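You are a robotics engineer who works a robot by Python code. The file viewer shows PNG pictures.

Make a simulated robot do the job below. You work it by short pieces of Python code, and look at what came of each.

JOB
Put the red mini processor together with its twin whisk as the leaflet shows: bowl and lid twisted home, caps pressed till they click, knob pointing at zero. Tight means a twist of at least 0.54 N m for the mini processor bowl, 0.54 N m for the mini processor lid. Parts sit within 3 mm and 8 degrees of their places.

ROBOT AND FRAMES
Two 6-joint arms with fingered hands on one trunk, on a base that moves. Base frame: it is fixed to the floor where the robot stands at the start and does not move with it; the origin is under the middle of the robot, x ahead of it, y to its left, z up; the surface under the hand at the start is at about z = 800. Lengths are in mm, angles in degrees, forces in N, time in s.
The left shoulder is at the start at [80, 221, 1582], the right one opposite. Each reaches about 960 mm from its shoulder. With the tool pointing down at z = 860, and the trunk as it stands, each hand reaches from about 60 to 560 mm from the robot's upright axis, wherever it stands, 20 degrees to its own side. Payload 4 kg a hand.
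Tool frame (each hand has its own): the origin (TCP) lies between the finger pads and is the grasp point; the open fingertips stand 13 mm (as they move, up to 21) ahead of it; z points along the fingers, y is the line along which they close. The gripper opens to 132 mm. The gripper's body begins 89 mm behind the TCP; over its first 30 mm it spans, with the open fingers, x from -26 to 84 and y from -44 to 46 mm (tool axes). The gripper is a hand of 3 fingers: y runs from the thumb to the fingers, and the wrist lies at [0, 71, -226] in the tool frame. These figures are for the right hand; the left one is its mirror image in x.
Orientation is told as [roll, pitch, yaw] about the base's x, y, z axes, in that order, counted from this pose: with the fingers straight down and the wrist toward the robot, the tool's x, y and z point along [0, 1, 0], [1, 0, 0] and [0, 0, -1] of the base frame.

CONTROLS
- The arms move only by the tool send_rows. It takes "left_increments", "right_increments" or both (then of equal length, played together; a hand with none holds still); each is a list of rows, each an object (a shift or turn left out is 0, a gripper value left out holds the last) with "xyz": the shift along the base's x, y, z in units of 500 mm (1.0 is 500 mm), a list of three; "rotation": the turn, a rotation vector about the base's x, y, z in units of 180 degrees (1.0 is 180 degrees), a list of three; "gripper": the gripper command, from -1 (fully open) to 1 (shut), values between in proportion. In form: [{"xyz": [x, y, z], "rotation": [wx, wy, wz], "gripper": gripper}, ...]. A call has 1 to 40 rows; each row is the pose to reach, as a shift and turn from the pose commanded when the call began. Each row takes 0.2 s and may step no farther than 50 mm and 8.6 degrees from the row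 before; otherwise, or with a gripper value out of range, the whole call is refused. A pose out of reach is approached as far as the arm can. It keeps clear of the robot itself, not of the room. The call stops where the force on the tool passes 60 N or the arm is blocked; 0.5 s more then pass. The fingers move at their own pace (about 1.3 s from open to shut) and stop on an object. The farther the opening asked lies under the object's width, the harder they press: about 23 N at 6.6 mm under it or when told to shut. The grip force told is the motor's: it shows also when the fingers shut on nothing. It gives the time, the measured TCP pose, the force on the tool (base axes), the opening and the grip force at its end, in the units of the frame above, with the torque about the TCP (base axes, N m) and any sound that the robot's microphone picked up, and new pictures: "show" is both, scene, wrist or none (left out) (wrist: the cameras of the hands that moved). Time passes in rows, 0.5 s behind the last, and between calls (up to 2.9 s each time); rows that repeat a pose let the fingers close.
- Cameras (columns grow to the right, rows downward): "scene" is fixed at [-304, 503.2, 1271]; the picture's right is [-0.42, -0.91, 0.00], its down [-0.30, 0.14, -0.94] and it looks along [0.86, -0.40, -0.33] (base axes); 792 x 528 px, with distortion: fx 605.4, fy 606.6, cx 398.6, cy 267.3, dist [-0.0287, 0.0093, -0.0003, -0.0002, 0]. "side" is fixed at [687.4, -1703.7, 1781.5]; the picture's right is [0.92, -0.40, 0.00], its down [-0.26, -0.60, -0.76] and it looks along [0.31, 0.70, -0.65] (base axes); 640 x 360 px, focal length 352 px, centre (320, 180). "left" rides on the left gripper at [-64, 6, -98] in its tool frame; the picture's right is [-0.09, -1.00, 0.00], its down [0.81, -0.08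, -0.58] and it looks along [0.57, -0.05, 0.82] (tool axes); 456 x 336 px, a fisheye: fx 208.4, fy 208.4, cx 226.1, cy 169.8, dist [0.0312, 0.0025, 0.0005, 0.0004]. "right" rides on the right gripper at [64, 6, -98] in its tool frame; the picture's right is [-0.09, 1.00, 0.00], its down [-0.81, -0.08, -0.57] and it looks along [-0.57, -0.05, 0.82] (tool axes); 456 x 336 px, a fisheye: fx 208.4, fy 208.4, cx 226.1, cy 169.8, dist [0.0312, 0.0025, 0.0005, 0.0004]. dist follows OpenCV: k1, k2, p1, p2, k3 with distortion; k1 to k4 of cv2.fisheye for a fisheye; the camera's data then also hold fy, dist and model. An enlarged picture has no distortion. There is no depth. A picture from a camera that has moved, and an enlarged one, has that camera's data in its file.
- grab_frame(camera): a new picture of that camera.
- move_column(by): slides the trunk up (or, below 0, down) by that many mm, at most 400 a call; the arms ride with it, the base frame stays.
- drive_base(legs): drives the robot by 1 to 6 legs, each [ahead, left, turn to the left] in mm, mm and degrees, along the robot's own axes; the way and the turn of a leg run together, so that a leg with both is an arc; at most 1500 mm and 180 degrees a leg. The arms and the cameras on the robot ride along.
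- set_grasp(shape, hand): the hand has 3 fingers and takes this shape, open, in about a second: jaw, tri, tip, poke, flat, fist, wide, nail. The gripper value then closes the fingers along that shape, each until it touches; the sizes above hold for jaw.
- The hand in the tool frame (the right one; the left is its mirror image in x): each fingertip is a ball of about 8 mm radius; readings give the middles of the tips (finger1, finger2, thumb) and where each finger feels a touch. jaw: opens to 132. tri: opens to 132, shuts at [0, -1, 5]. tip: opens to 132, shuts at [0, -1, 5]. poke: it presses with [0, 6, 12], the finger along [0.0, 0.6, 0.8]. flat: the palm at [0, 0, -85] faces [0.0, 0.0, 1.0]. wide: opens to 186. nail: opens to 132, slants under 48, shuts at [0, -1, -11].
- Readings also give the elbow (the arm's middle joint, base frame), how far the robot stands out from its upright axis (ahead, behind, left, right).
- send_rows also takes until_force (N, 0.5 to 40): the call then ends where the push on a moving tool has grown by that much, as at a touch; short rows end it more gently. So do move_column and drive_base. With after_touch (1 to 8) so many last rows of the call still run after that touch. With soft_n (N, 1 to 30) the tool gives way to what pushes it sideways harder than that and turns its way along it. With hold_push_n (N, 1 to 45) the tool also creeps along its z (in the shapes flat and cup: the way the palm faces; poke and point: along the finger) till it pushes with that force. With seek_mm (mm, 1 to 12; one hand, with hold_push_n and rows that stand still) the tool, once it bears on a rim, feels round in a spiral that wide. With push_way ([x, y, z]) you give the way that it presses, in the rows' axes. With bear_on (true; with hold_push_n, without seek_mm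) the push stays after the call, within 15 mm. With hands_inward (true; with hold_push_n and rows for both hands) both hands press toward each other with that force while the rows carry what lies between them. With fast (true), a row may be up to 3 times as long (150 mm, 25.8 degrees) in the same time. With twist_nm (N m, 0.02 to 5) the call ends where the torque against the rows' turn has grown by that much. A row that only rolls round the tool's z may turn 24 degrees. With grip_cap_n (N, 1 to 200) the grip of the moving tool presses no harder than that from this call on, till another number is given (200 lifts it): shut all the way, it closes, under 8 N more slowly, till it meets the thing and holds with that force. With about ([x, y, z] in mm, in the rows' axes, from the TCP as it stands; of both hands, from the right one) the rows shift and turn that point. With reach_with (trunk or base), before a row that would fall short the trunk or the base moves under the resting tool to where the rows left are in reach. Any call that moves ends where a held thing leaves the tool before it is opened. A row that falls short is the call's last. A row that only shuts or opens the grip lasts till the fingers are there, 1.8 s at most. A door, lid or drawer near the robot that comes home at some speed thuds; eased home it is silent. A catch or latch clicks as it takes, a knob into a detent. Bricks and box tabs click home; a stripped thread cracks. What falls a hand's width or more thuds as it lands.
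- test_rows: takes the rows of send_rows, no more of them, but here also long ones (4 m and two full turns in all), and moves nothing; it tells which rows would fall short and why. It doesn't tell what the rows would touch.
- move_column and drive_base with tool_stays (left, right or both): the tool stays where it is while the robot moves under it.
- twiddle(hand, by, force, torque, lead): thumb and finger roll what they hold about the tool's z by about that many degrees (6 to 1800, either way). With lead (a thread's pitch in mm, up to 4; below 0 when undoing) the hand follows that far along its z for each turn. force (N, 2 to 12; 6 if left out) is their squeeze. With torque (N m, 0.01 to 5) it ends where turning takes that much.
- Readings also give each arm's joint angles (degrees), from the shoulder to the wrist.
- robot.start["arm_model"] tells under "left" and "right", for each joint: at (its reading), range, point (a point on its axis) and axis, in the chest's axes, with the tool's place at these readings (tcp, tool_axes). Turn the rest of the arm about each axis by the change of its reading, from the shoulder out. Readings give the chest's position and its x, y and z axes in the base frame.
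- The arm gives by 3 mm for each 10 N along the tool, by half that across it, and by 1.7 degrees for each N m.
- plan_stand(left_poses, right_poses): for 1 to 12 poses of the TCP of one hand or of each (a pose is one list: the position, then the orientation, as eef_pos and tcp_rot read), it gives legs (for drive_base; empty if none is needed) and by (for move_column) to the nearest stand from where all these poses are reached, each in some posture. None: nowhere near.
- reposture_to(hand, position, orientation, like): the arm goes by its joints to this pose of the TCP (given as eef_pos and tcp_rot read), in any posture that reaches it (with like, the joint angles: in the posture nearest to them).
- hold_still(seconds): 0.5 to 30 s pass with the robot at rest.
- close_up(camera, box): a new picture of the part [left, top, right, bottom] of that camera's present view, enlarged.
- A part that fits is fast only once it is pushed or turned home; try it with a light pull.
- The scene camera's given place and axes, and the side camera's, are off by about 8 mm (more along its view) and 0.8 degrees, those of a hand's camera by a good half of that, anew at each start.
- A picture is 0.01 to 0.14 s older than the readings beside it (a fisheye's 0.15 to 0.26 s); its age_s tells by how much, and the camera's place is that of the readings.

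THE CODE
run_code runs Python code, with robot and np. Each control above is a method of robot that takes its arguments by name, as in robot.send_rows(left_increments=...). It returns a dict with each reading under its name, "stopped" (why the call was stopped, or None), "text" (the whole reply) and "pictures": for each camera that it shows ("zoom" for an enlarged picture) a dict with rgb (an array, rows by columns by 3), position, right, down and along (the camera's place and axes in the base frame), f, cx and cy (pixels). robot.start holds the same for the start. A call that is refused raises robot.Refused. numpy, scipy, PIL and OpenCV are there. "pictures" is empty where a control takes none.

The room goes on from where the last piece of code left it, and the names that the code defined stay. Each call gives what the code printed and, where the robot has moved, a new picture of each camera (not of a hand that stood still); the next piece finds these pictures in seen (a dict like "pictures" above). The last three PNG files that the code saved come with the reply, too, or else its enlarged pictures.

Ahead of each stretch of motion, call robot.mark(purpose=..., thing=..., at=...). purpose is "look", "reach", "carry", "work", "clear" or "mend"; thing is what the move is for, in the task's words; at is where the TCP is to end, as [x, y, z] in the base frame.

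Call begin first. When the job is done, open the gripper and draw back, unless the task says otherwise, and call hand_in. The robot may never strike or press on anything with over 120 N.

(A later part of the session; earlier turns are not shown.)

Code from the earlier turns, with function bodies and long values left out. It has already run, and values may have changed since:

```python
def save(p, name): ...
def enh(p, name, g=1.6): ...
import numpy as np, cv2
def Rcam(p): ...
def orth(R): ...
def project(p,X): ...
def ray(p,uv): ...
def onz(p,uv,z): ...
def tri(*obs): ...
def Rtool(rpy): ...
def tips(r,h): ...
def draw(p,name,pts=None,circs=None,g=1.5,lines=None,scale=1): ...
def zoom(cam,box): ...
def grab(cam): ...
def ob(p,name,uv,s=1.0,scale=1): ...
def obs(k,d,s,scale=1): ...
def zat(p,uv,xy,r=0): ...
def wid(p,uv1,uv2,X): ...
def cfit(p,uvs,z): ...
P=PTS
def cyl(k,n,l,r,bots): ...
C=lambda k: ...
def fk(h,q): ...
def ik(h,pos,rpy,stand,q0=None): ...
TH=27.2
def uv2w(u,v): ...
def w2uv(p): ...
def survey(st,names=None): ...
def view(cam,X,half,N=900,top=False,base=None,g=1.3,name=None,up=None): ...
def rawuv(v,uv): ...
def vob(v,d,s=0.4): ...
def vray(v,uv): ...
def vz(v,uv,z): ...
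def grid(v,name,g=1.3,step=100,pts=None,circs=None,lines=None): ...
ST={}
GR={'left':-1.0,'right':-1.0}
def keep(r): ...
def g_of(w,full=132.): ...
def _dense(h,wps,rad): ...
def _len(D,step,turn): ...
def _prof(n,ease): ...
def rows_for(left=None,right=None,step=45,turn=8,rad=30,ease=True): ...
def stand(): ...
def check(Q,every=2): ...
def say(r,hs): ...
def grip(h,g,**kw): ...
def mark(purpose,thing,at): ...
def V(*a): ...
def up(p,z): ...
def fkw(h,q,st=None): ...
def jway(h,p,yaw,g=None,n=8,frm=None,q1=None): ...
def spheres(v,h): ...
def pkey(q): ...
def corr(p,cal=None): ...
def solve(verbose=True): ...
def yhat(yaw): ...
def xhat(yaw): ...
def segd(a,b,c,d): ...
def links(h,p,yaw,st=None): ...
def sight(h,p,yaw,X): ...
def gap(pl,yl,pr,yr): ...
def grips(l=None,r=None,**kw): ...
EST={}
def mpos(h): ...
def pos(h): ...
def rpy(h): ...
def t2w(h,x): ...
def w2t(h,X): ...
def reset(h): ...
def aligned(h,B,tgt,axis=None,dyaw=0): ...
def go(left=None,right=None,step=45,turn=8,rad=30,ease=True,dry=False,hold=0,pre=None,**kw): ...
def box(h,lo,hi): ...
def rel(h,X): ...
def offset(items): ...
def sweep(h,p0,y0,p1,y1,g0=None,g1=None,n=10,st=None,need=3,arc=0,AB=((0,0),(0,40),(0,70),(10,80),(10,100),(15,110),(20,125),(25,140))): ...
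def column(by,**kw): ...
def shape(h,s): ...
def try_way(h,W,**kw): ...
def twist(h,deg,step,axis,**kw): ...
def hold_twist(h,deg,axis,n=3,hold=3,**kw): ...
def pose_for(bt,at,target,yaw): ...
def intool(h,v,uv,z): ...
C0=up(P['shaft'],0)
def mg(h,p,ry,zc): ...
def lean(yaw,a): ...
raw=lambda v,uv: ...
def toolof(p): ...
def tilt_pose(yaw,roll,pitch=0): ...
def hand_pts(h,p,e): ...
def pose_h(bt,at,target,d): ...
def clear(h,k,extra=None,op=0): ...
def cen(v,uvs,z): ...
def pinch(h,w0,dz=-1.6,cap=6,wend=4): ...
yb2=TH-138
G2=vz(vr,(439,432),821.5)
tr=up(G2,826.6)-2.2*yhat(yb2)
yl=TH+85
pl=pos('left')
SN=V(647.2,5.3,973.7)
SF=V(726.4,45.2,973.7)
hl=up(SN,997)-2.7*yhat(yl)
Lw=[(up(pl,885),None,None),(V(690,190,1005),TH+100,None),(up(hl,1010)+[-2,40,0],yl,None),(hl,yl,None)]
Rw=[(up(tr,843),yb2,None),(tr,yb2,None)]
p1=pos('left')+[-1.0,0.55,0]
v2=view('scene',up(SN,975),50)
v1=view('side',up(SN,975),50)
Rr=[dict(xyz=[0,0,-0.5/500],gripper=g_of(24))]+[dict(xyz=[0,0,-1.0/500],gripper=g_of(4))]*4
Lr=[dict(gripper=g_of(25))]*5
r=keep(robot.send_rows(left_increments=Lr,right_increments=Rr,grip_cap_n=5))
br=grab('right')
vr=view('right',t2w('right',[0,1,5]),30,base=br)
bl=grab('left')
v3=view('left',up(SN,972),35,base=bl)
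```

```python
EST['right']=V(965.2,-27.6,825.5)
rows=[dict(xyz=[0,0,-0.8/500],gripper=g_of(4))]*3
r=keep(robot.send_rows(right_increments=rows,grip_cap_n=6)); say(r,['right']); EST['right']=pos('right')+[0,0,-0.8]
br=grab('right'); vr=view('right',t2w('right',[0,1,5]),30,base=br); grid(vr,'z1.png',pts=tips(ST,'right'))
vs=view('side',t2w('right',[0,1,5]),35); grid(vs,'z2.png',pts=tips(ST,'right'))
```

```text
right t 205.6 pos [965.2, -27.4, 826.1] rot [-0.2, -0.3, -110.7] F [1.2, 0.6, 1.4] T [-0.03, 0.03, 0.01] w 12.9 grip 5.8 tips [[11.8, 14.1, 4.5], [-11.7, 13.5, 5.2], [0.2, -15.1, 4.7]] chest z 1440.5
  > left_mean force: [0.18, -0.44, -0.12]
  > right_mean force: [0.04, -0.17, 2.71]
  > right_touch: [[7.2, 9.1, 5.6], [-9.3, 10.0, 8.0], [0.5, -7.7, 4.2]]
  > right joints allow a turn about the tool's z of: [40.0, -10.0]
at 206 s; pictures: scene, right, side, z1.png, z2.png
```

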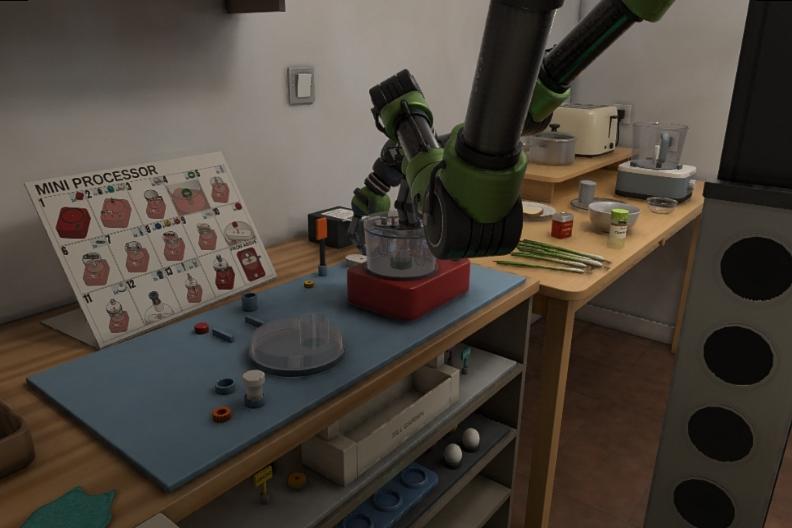

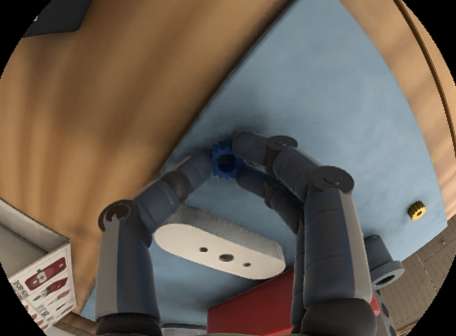

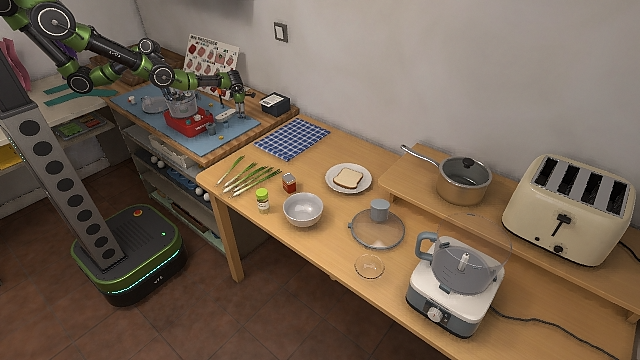

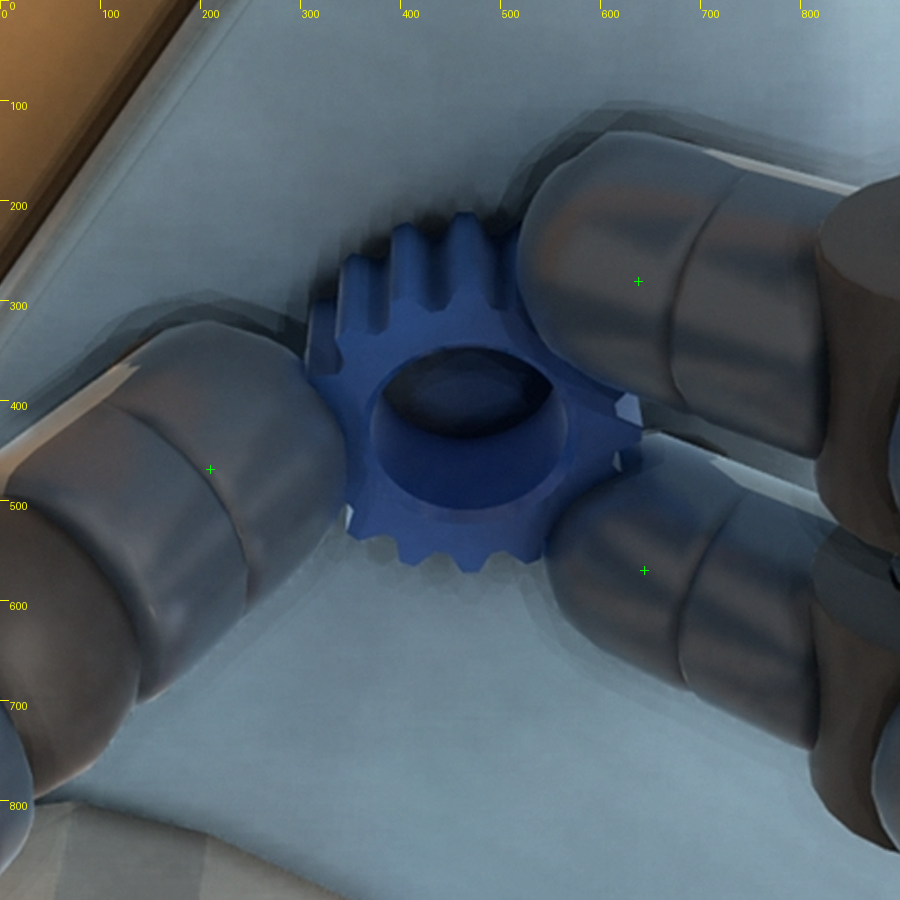

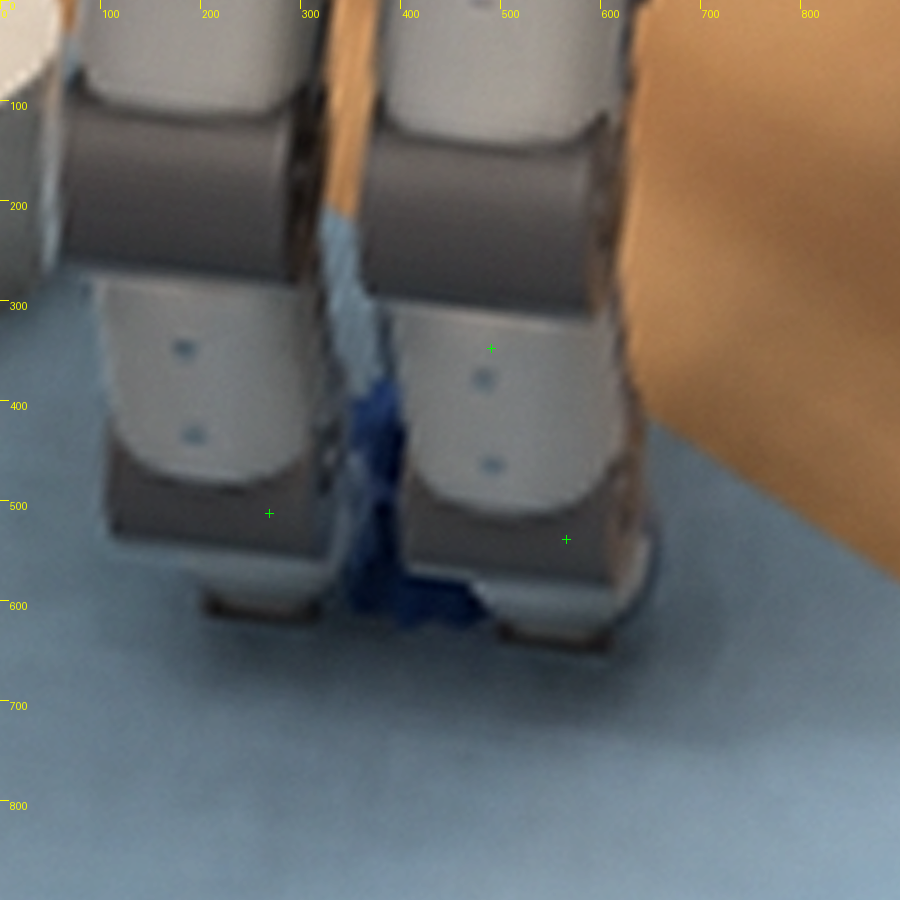

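```python
Y1=P['yel1']
for ry in(130,135,140,145): print('L',ry,[tuple(clear('left',np.r_[up(Y1,z)-2*yhat(TH+ry),0,0,TH+ry]).values())[:4] for z in(825,850,880)],np.round(ik('left',up(Y1,825),[0,0,TH+ry],stand())[0]),np.round(ik('left',up(Y1,825),[0,0,TH+ry],stand())[1:],1),gap(up(Y1,825),TH+ry,up(SF,977),TH-95))
for ry in(-105,-115,-125,-135): print('R',ry,[tuple(clear('right',np.r_[up(Y1,z)-2*yhat(TH+ry),0,0,TH+ry]).values())[:4] for z in(825,850,880)],np.round(ik('right',up(Y1,825),[0,0,TH+ry],stand())[1:],1))
```

```text
L 130 [(0, 77, 89, 65), (0, 77, 89, 65), (0, 78, 89, 72)] [-22.  51.   0.  12.  35. -32. 127.] [ 0.8 10.1] 42
L 135 [(4, 76, 86, 62), (4, 76, 86, 63), (4, 77, 86, 70)] [-23.  48.   0.  19.  28. -32. 138.] [ 0.  16.6] 37
L 140 [(5, 71, 83, 60), (5, 71, 83, 61), (9, 73, 83, 69)] [-23.  46.   0.  22.  21. -32. 149.] [ 0.  20.4] 31
L 145 [(4, 67, 80, 58), (4, 67, 80, 59), (14, 68, 80, 69)] [-24.  45.   0.  24.  14. -31. 159.] [ 0. 13.] 26
R -105 [(10, 52, 84, 79), (11, 52, 84, 80), (14, 54, 84, 83)] [ 0.  26.5]
R -115 [(20, 48, 78, 72), (20, 48, 78, 73), (21, 48, 78, 77)] [ 0.  34.6]
R -125 [(13, 48, 75, 66), (20, 46, 75, 67), (28, 45, 75, 73)] [ 0.  39.9]
R -135 [(6, 51, 72, 61), (14, 47, 72, 62), (32, 47, 72, 70)] [ 0.  39.1]
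at 206 s; pictures: none, as the robot has not moved
```

```python
for n,rys in(('orange',(105,115,125,135)),('redcap',(95,105,120))):
    for ry in rys: print(n,ry,sight('left',up(P[n],850),TH+ry,up(C0,985)))
yo=TH+120; yr=TH-96
pl=pos('left'); pr=pos('right')
O1=up(P['orange'],872)
hr=up(SF,997)-2.7*yhat(yr)
Lw=[(up(pl,1010),None,None),(V(560,200,990),TH+112,g_of(36)),(up(O1,915)+[15,-15,0],yo,g_of(36)),(up(O1,852),yo,g_of(36))]
Rw=[(up(pr,868),None,None),(V(850,0,1003),TH-118,None),(up(hr,1010)+[35,-15,0],TH-100,None),(hr,yr,None)]
rows,Q=rows_for(Lw,Rw,step=38,rad=[15,50,15])
for a,k in zip(Q['left'],Q['right']): print(np.round(a[[0,1,2,5]]),np.round(k[[0,1,2,5]]),gap(a[:3],a[5],k[:3],k[5]),clear('right',k))
go(left=Lw,right=Rw,step=38,rad=[15,50,15],dry=True)
```

```text
orange 105 ([25, -9, 207, 209, 243], 0.0, 9)
orange 115 ([36, -8, 202, 205, 243], 0.0, 15)
orange 125 ([46, -8, 191, 201, 243], 0.0, 21)
orange 135 ([57, -8, 179, 196, 243], 0.0, 28)
redcap 95 ([73, 79, 309, 305, 323], 0.0, 32)
redcap 105 ([52, 57, 305, 304, 323], 0.0, 37)
redcap 120 ([24, 29, 298, 300, 323], 0.0, 44)
[648.   4. 996. 112.] [ 965.  -28.  837. -111.] 78 {'spat': 102, 'handle': 176, 'bowl': 178, 'base': 112, 'holder': 125, 'sleeve': 127}
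[ 636.   29. 1007.  116.] [ 965.  -27.  860. -111.] 102 {'spat': 102, 'handle': 176, 'bowl': 178, 'base': 113, 'holder': 125, 'sleeve': 131}
[ 622.   62. 1004.  120.] [ 955.  -25.  880. -109.] 134 {'spat': 99, 'handle': 165, 'bowl': 170, 'base': 106, 'holder': 118, 'sleeve': 129}
[ 607.   94. 1001.  125.] [ 941.  -22.  896. -107.] 165 {'spat': 85, 'handle': 151, 'bowl': 158, 'base': 96, 'holder': 107, 'sleeve': 124}
[593. 126. 997. 129.] [ 926.  -18.  913. -104.] 197 {'spat': 75, 'handle': 140, 'bowl': 144, 'base': 90, 'holder': 95, 'sleeve': 122}
[578. 159. 994. 134.] [ 912.  -15.  930. -102.] 228 {'spat': 71, 'handle': 128, 'bowl': 133, 'base': 85, 'holder': 88, 'sleeve': 124}
[563. 190. 989. 137.] [898. -11. 947. -99.] 260 {'spat': 74, 'handle': 113, 'bowl': 119, 'base': 84, 'holder': 82, 'sleeve': 129}
[546. 221. 982. 140.] [883.  -8. 964. -97.] 292 {'spat': 80, 'handle': 98, 'bowl': 105, 'base': 88, 'holder': 80, 'sleeve': 135}
[529. 250. 971. 141.] [868.  -4. 980. -94.] 322 {'spat': 85, 'handle': 85, 'bowl': 90, 'base': 95, 'holder': 82, 'sleeve': 143}
[511. 279. 961. 142.] [850.   1. 993. -91.] 322 {'spat': 93, 'handle': 73, 'bowl': 73, 'base': 103, 'holder': 86, 'sleeve': 151}
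[493. 308. 950. 143.] [ 830.    8. 1002.  -87.] 322 {'spat': 104, 'handle': 61, 'bowl': 54, 'base': 108, 'holder': 91, 'sleeve': 157}
[475. 336. 939. 145.] [ 810.   15. 1006.  -83.] 322 {'spat': 115, 'handle': 51, 'bowl': 34, 'base': 112, 'holder': 95, 'sleeve': 163}
[457. 365. 929. 146.] [ 788.   22. 1008.  -78.] 322 {'spat': 128, 'handle': 44, 'bowl': 16, 'base': 114, 'holder': 101, 'sleeve': 169}
[439. 394. 918. 147.] [ 767.   30. 1009.  -74.] 322 {'spat': 141, 'handle': 43, 'bowl': 11, 'base': 115, 'holder': 110, 'sleeve': 176}
[427. 409. 889. 147.] [ 747.   38. 1005.  -71.] 322 {'spat': 150, 'handle': 39, 'bowl': 7, 'base': 111, 'holder': 113, 'sleeve': 181}
[421. 415. 864. 147.] [ 732.   45. 1000.  -70.] 322 {'spat': 157, 'handle': 33, 'bowl': 2, 'base': 106, 'holder': 116, 'sleeve': 184}
[418. 417. 852. 147.] [725.  48. 997. -69.] 322 {'spat': 160, 'handle': 29, 'bowl': 0, 'base': 103, 'holder': 118, 'sleeve': 185}
left rows 17 joint margins [21, 19, 18, 18, 17, 15, 13, 14, 18, 18] end q [ 31.  -2.   0. 100.  40. -97.  95.]
right rows 17 joint margins [33, 49, 39, 31, 23, 16, 11, 9, 9, 9] end q [  -4.   15.    0.  104.   41. -106.  117.]
every row is in reach
left
at 206 s; pictures: scene, side
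```

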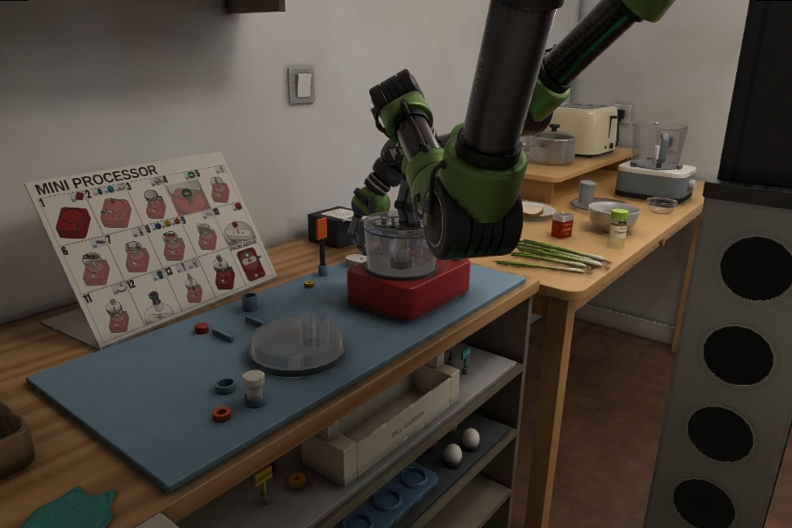

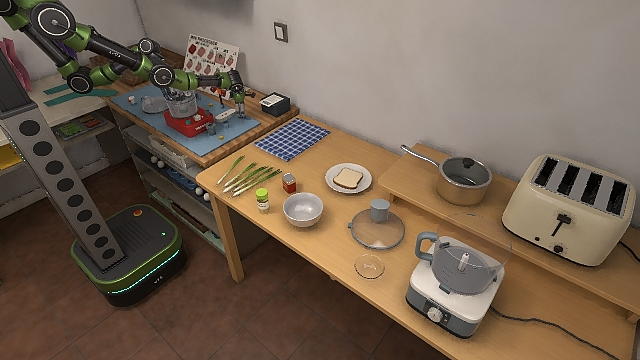

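```python
mark('carry','blue gear',hr)
r=go(left=Lw,right=Rw,step=38,rad=[15,50,15],hold=1,grip_cap_n=4)
br=grab('right'); bl=grab('left')
v3=view('right',up(SF,985),35,base=br); grid(v3,'z3.png',pts=[SF])
v2=view('scene',up(SF,980),50); grid(v2,'z2.png',pts=[SF])
v1=view('side',up(SF,980),50); grid(v1,'z1.png',pts=[SF])
```

```text
(left est [418.34 417.73 852.03] meas-plan [-0.21  1.02  0.1 ] [-0.2 -0.1 -0.1] )
  (right est [724.96  48.06 997.8 ] meas-plan [-1.32  0.98  2.3 ] [-0.2  0.   0.1] )
left t 210.5 pos [418.2, 418.4, 852.1] rot [-0.2, -0.1, 147.1] F [-0.2, -0.3, 0.0] T [0.0, 0.06, -0.05] w 35.7 grip 0.1 tips [[-12.3, 25.5, 5.5], [11.7, 26.0, 5.3], [-0.3, -27.6, 4.5]] chest z 1442.6
right t 210.5 pos [724.1, 48.7, 999.3] rot [-0.2, 0.0, -68.7] F [-0.1, 0.3, -0.3] T [0.0, 0.01, 0.0] w 11.9 grip 3.8 tips [[11.8, 14.1, 4.5], [-12.7, 13.8, 5.6], [0.2, -15.1, 4.7]] chest z 1442.6
  > right_touch: [[8.6, 9.2, 6.0], [-7.8, 8.3, 5.5], [0.8, -7.7, 5.1]]
  > left joints allow a turn about the tool's z of: [30.0, -70.0]
  > right joints allow a turn about the tool's z of: [60.0, -10.0]
at 210 s; pictures: scene, right, left, side, z3.png, z2.png, z1.png
```

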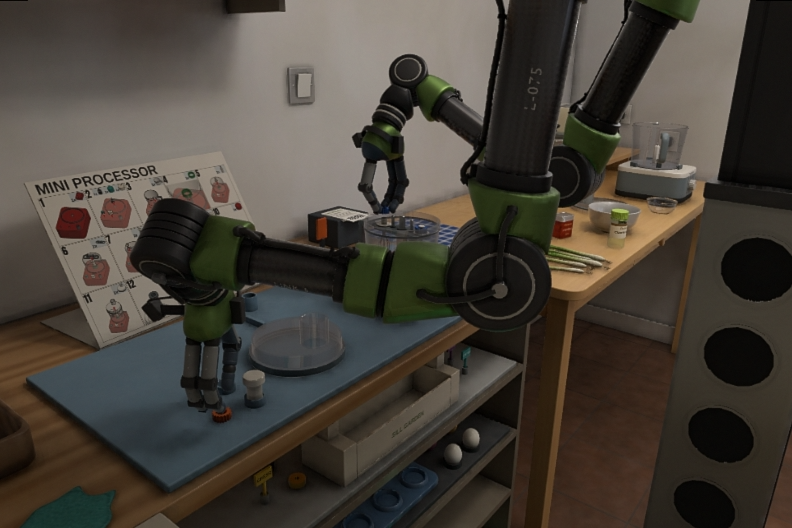

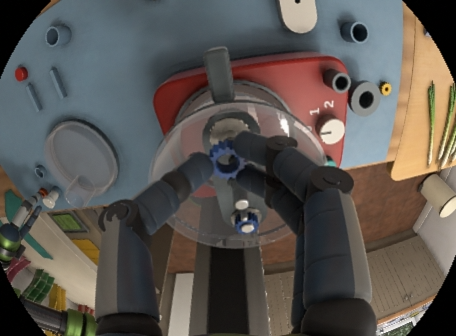

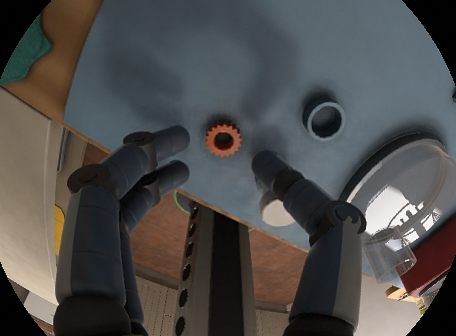

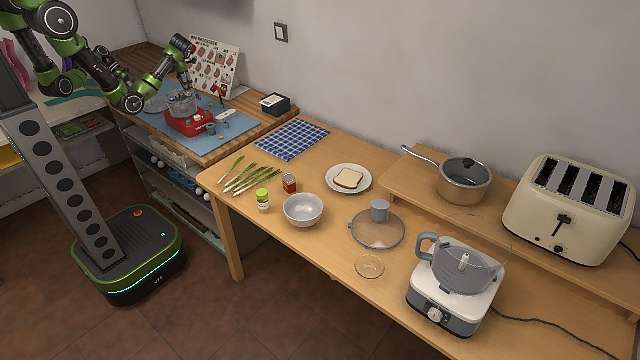

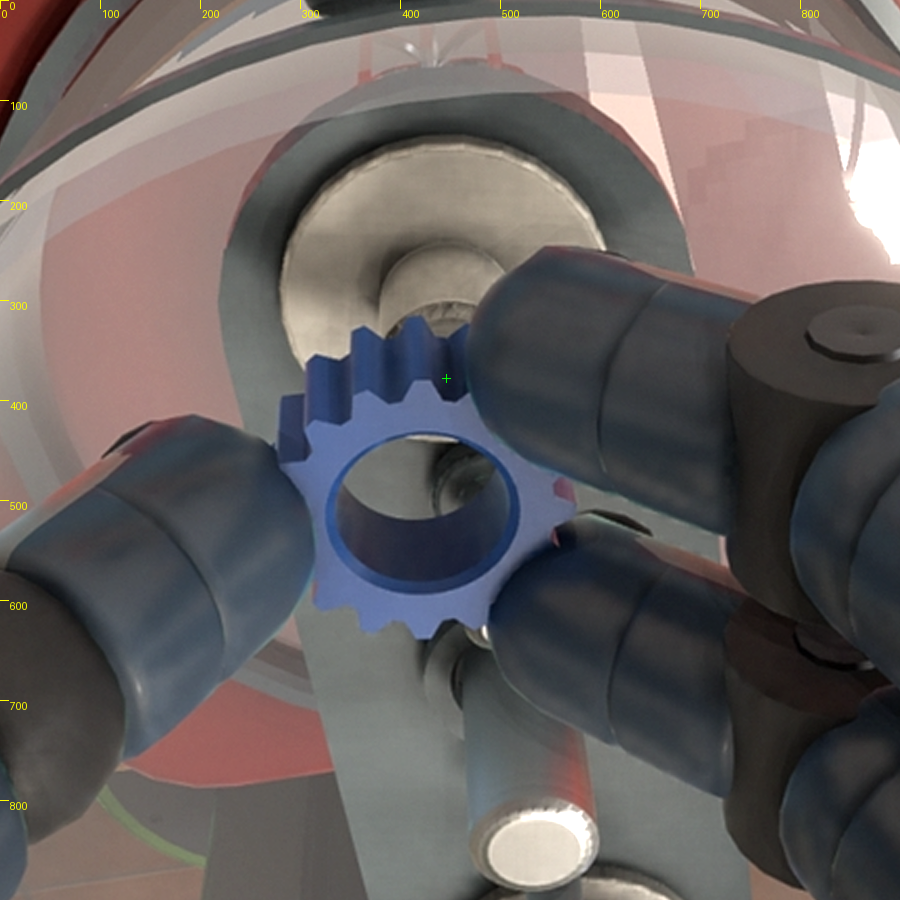

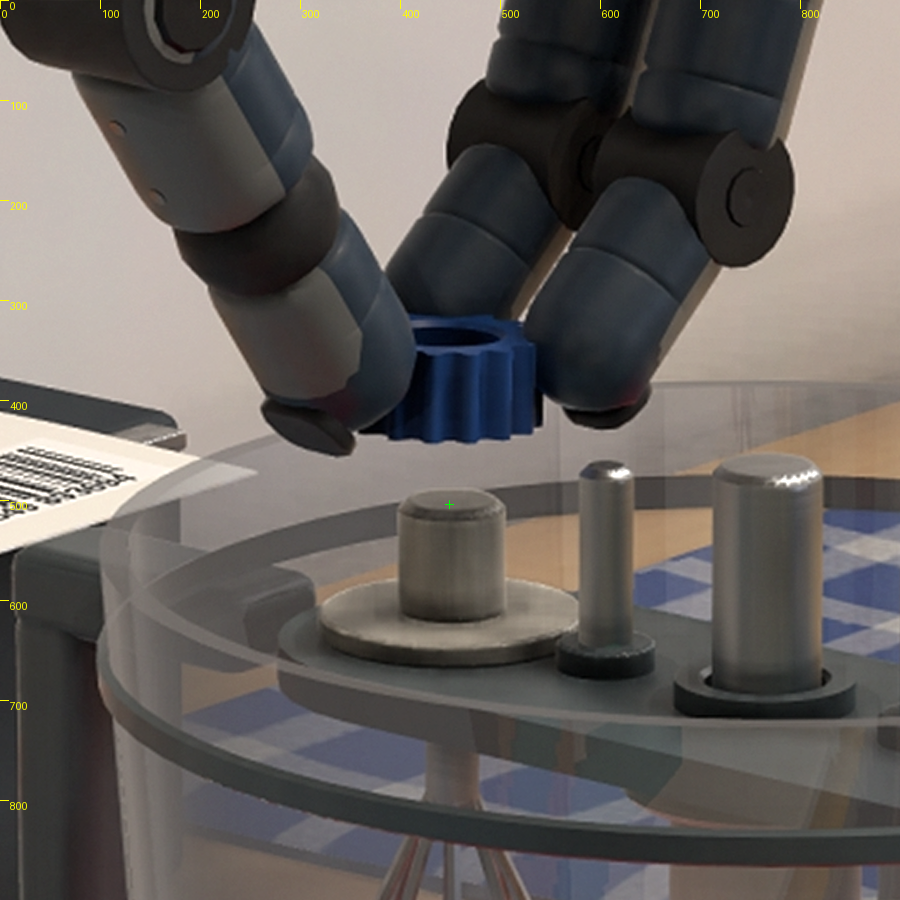

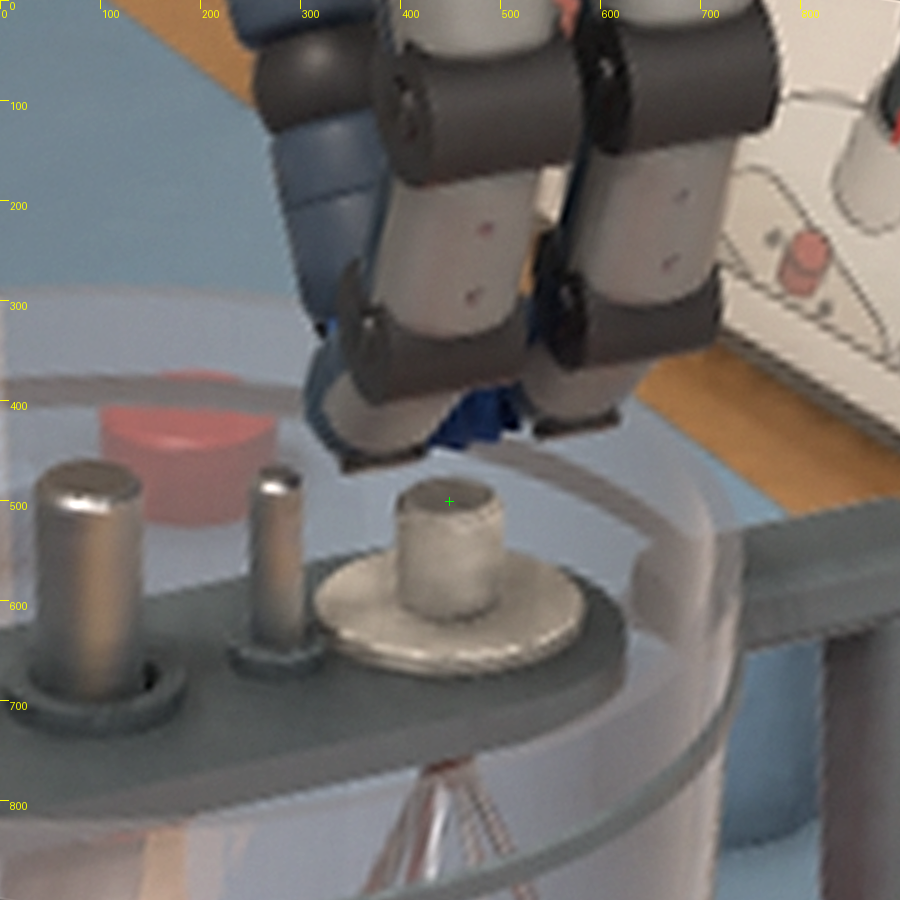

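```python
g_=tri(vray(v3,(423,511)),vray(v2,(441.5,333))); s_=tri(vray(v3,(444,297)),vray(v2,(451.5,614))); print(g_,s_)
sh=offset([(v3,(423,511),(444,297),0.3,up(SF,990)),(v2,(441.5,333),(451.5,500),0.3,SF)])
print(vz(v3,(444,297),961.7)-vz(v3,(423,511),993.3))
vb=view('left',up(P['orange'],821.5),30,top=True,base=bl); grid(vb,'z1.png',pts=[up(P['orange'],821.5)],circs=[(*P['orange'][:2],821.5,12.45)])
vc=view('scene',up(P['orange'],825),45); grid(vc,'z2.png',pts=[up(P['orange'],821.5),up(P['orange'],811.5)])
```

```text
(array([725.59,  46.91, 993.55]), array([0.4, 0.4])) (array([727.3 ,  44.99, 960.65]), array([0.4, 0.4]))
shift [ 1.59 -1.93] residuals [-0.  0.]
[  2.35  -1.67 -31.6 ]
at 210 s; pictures: z1.png, z2.png
```

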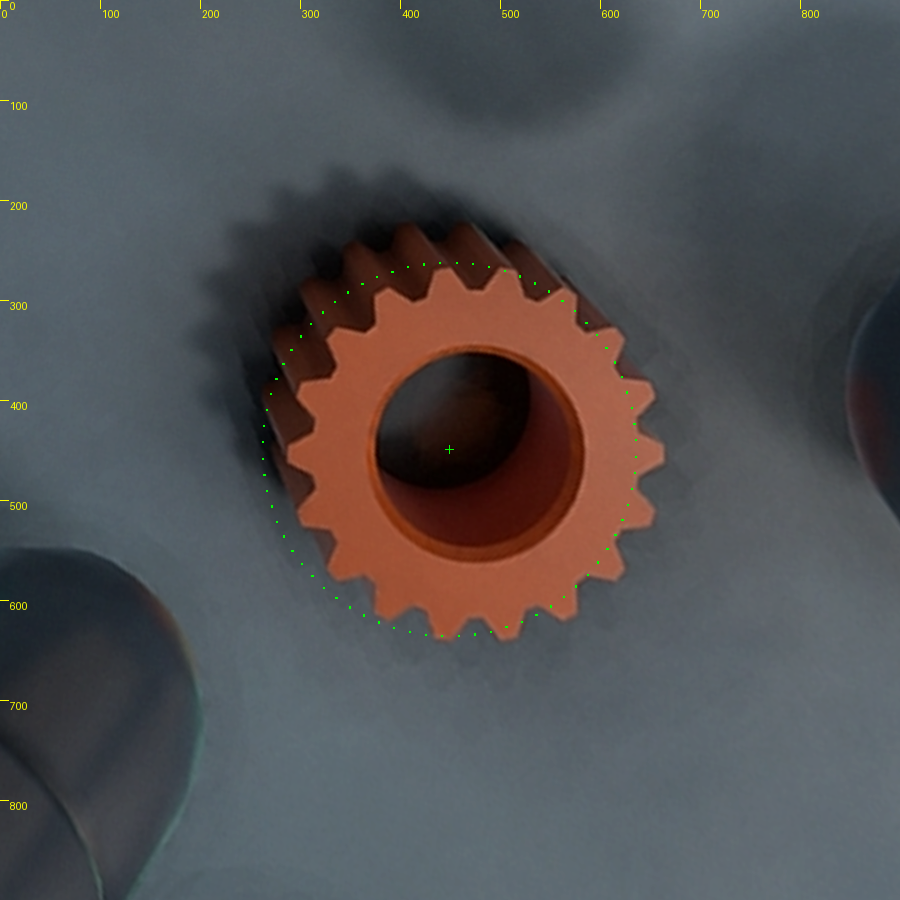

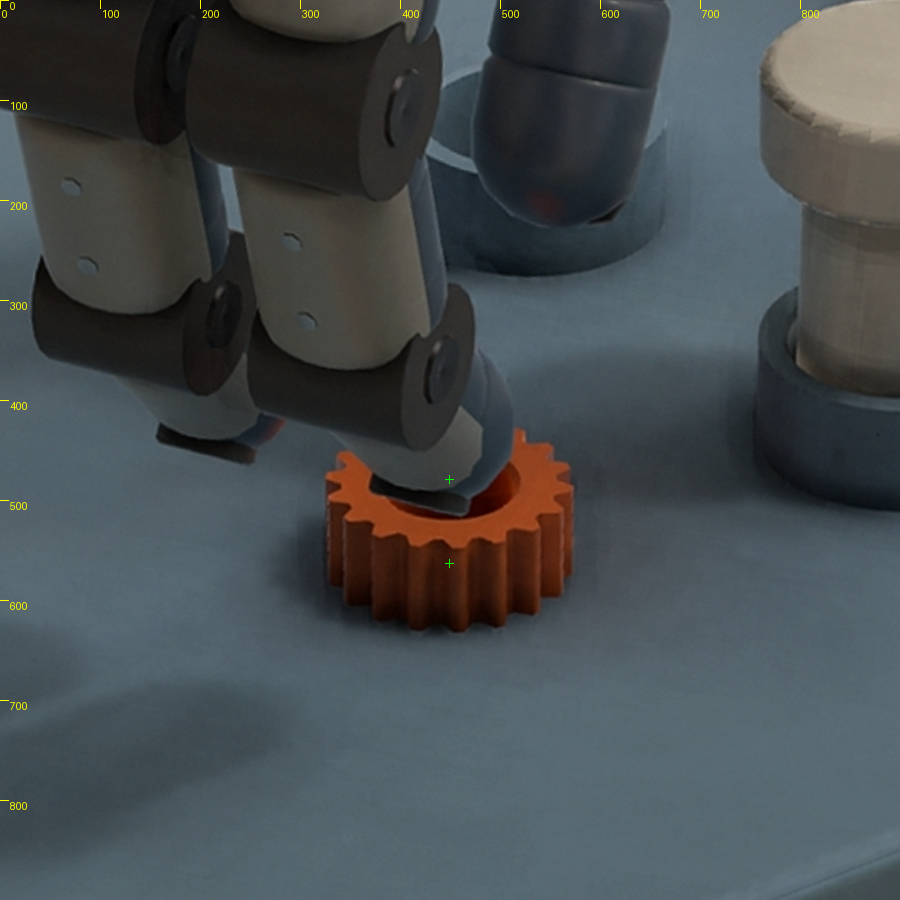

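```python
p1=pos('right')+[1.8,-1.85,0]; zr=p1[2]
GO=vz(vb,(476,454),821.5); tl=up(GO,827.3)-1.5*yhat(yo); print(GO)
mark('carry','blue gear',up(p1,zr-21))
r=go(right=[(up(p1,zr-3),None,None),(up(p1,zr-21),None,None)],left=[(up(tl,845),yo,None),(tl,yo,None)],step=4.8,rad=1,ease=False,until_force=3.5)
br=grab('right')
v3=view('right',up(SF,972),35,base=br); grid(v3,'z3.png',pts=[SF])
v2=view('scene',up(SF,975),50); grid(v2,'z2.png',pts=[SF])
```

```text
[418.95 415.67 821.5 ]
  (left est [419.86 414.77 827.37] meas-plan [-1.01 -0.25  0.2 ] [-0.2 -0.1 -0.1] )
  (right est [726.53  46.38 976.87] meas-plan [-0.66  0.49  0.2 ] [-0.13  0.    0.06] )
left t 212.4 pos [419.2, 414.6, 827.5] rot [-0.2, -0.1, 147.1] F [-0.1, -0.6, -0.5] T [-0.01, 0.0, 0.01] w 35.7 grip 0.1 tips [[-12.3, 25.5, 5.5], [11.7, 26.0, 5.3], [-0.3, -27.6, 4.5]] chest z 1442.6
right t 212.4 pos [726.1, 46.7, 977.0] rot [-0.2, 0.0, -68.7] F [0.0, -0.2, 0.2] T [0.02, -0.02, 0.02] w 11.9 grip 3.9 tips [[11.8, 14.1, 4.5], [-12.7, 13.8, 5.6], [0.2, -15.1, 4.7]] chest z 1442.6
  > right_touch: [[8.2, 8.6, 4.6], [-7.7, 9.0, 5.3], [0.5, -7.8, 3.9]]
  > left joints allow a turn about the tool's z of: [30.0, -70.0]
  > right joints allow a turn about the tool's z of: [60.0, -20.0]
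at 212 s; pictures: scene, right, left, side, z3.png, z2.png
```

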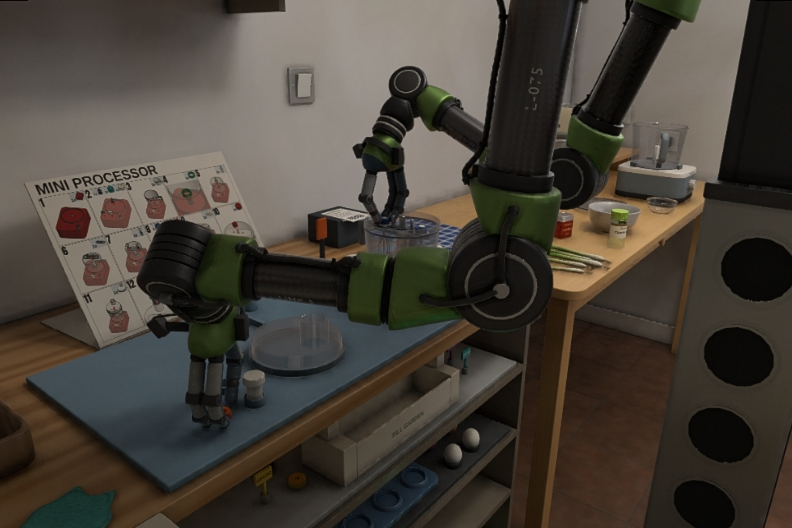

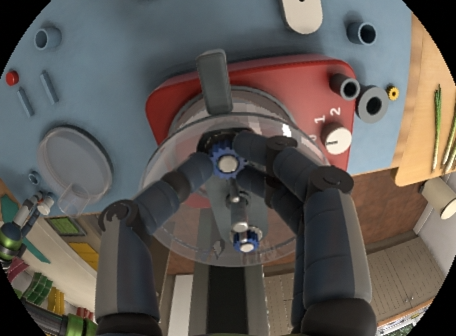

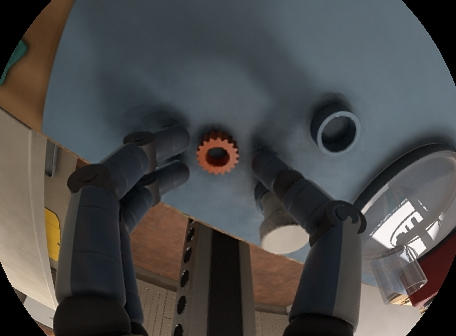

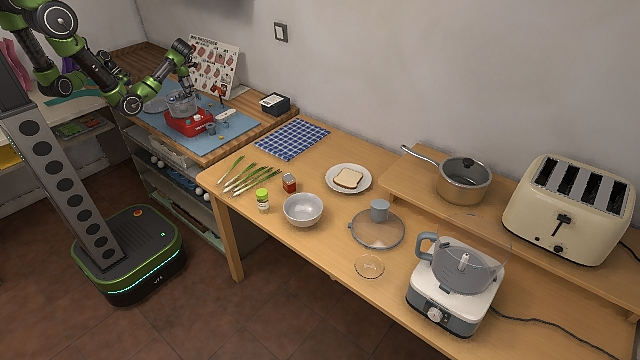

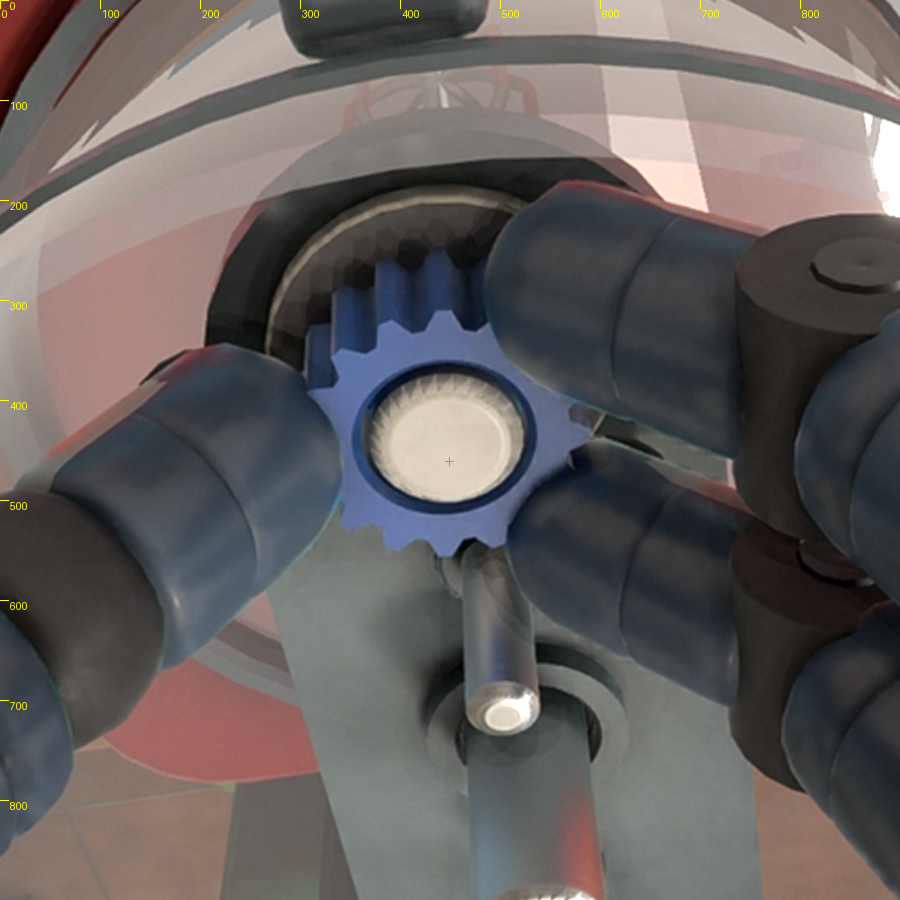

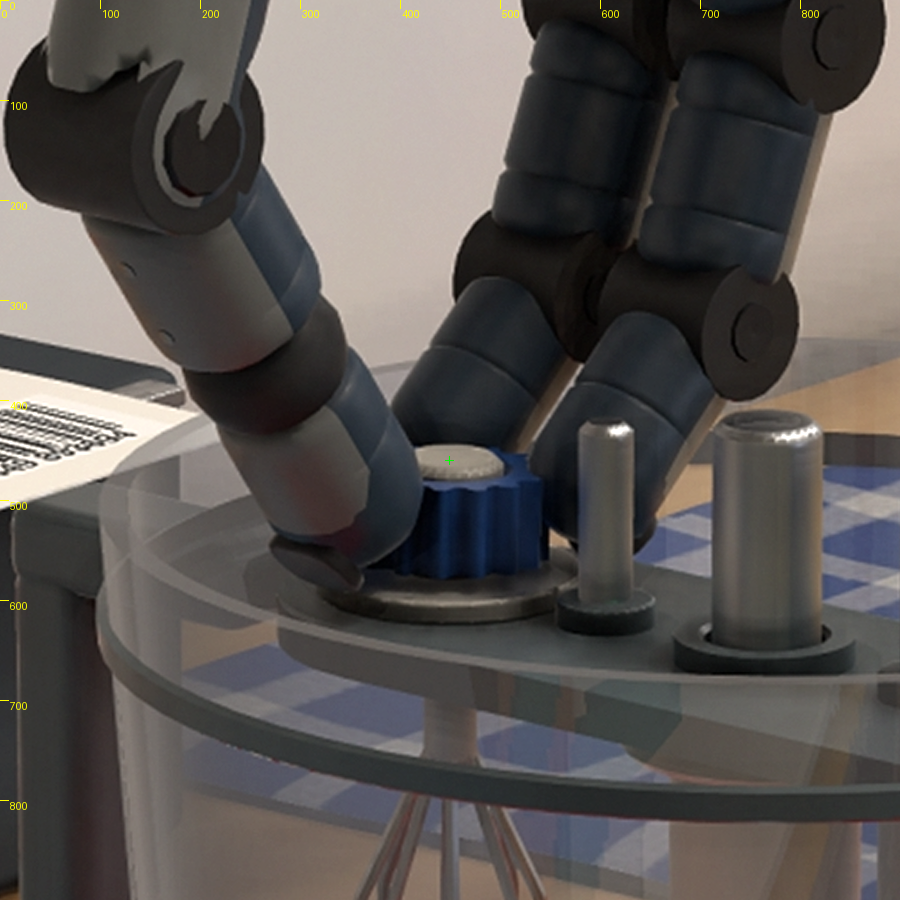

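```python
mark('reach','orange gear',up(pos('left'),825))
Lr=[dict(xyz=[0,0,-1.2/500],gripper=g_of(26))]+[dict(xyz=[0,0,-2.7/500],gripper=g_of(4))]*4
Rr=[dict(gripper=g_of(25))]*5
r=keep(robot.send_rows(left_increments=Lr,right_increments=Rr,grip_cap_n=6)); say(r,['left','right']); GR['right']=g_of(25); GR['left']=g_of(4); EST['left']=pos('left')+[0,0,-2.7]
bl=grab('left'); vb=view('left',t2w('left',[0,1,5]),30,base=bl); grid(vb,'z1.png',pts=tips(ST,'left'))
v2=view('scene',up(C0,975),70); grid(v2,'z2.png',pts=[SF,SN])
```

```text
left t 213.9 pos [421.9, 414.2, 826.4] rot [-0.2, 0.3, 147.1] F [2.5, -1.3, 4.3] T [-0.02, -0.09, -0.02] w 14.6 grip 5.6 tips [[-12.2, 11.5, 5.5], [12.4, 13.5, 5.1], [-0.2, -18.6, 3.4]] chest z 1442.6
right t 213.9 pos [726.4, 46.3, 977.0] rot [-0.2, 0.0, -68.7] F [0.1, -0.3, 0.1] T [-0.01, -0.04, 0.05] w 24.1 grip 0.0 tips [[13.2, 19.9, 5.5], [-12.2, 21.1, 6.2], [-0.6, -21.1, 4.0]] chest z 1442.6
  > left_mean force: [1.45, -1.54, 4.39]
  > left_touch: [[-7.1, 6.7, 5.7], [6.2, 7.5, 5.2], [0.5, -15.9, 9.7]]
  > right_mean force: [-0.19, 0.02, 0.19]
  > left joints allow a turn about the tool's z of: [30.0, -70.0]
  > right joints allow a turn about the tool's z of: [60.0, -20.0]
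at 214 s; pictures: scene, right, left, side, z1.png, z2.png
```

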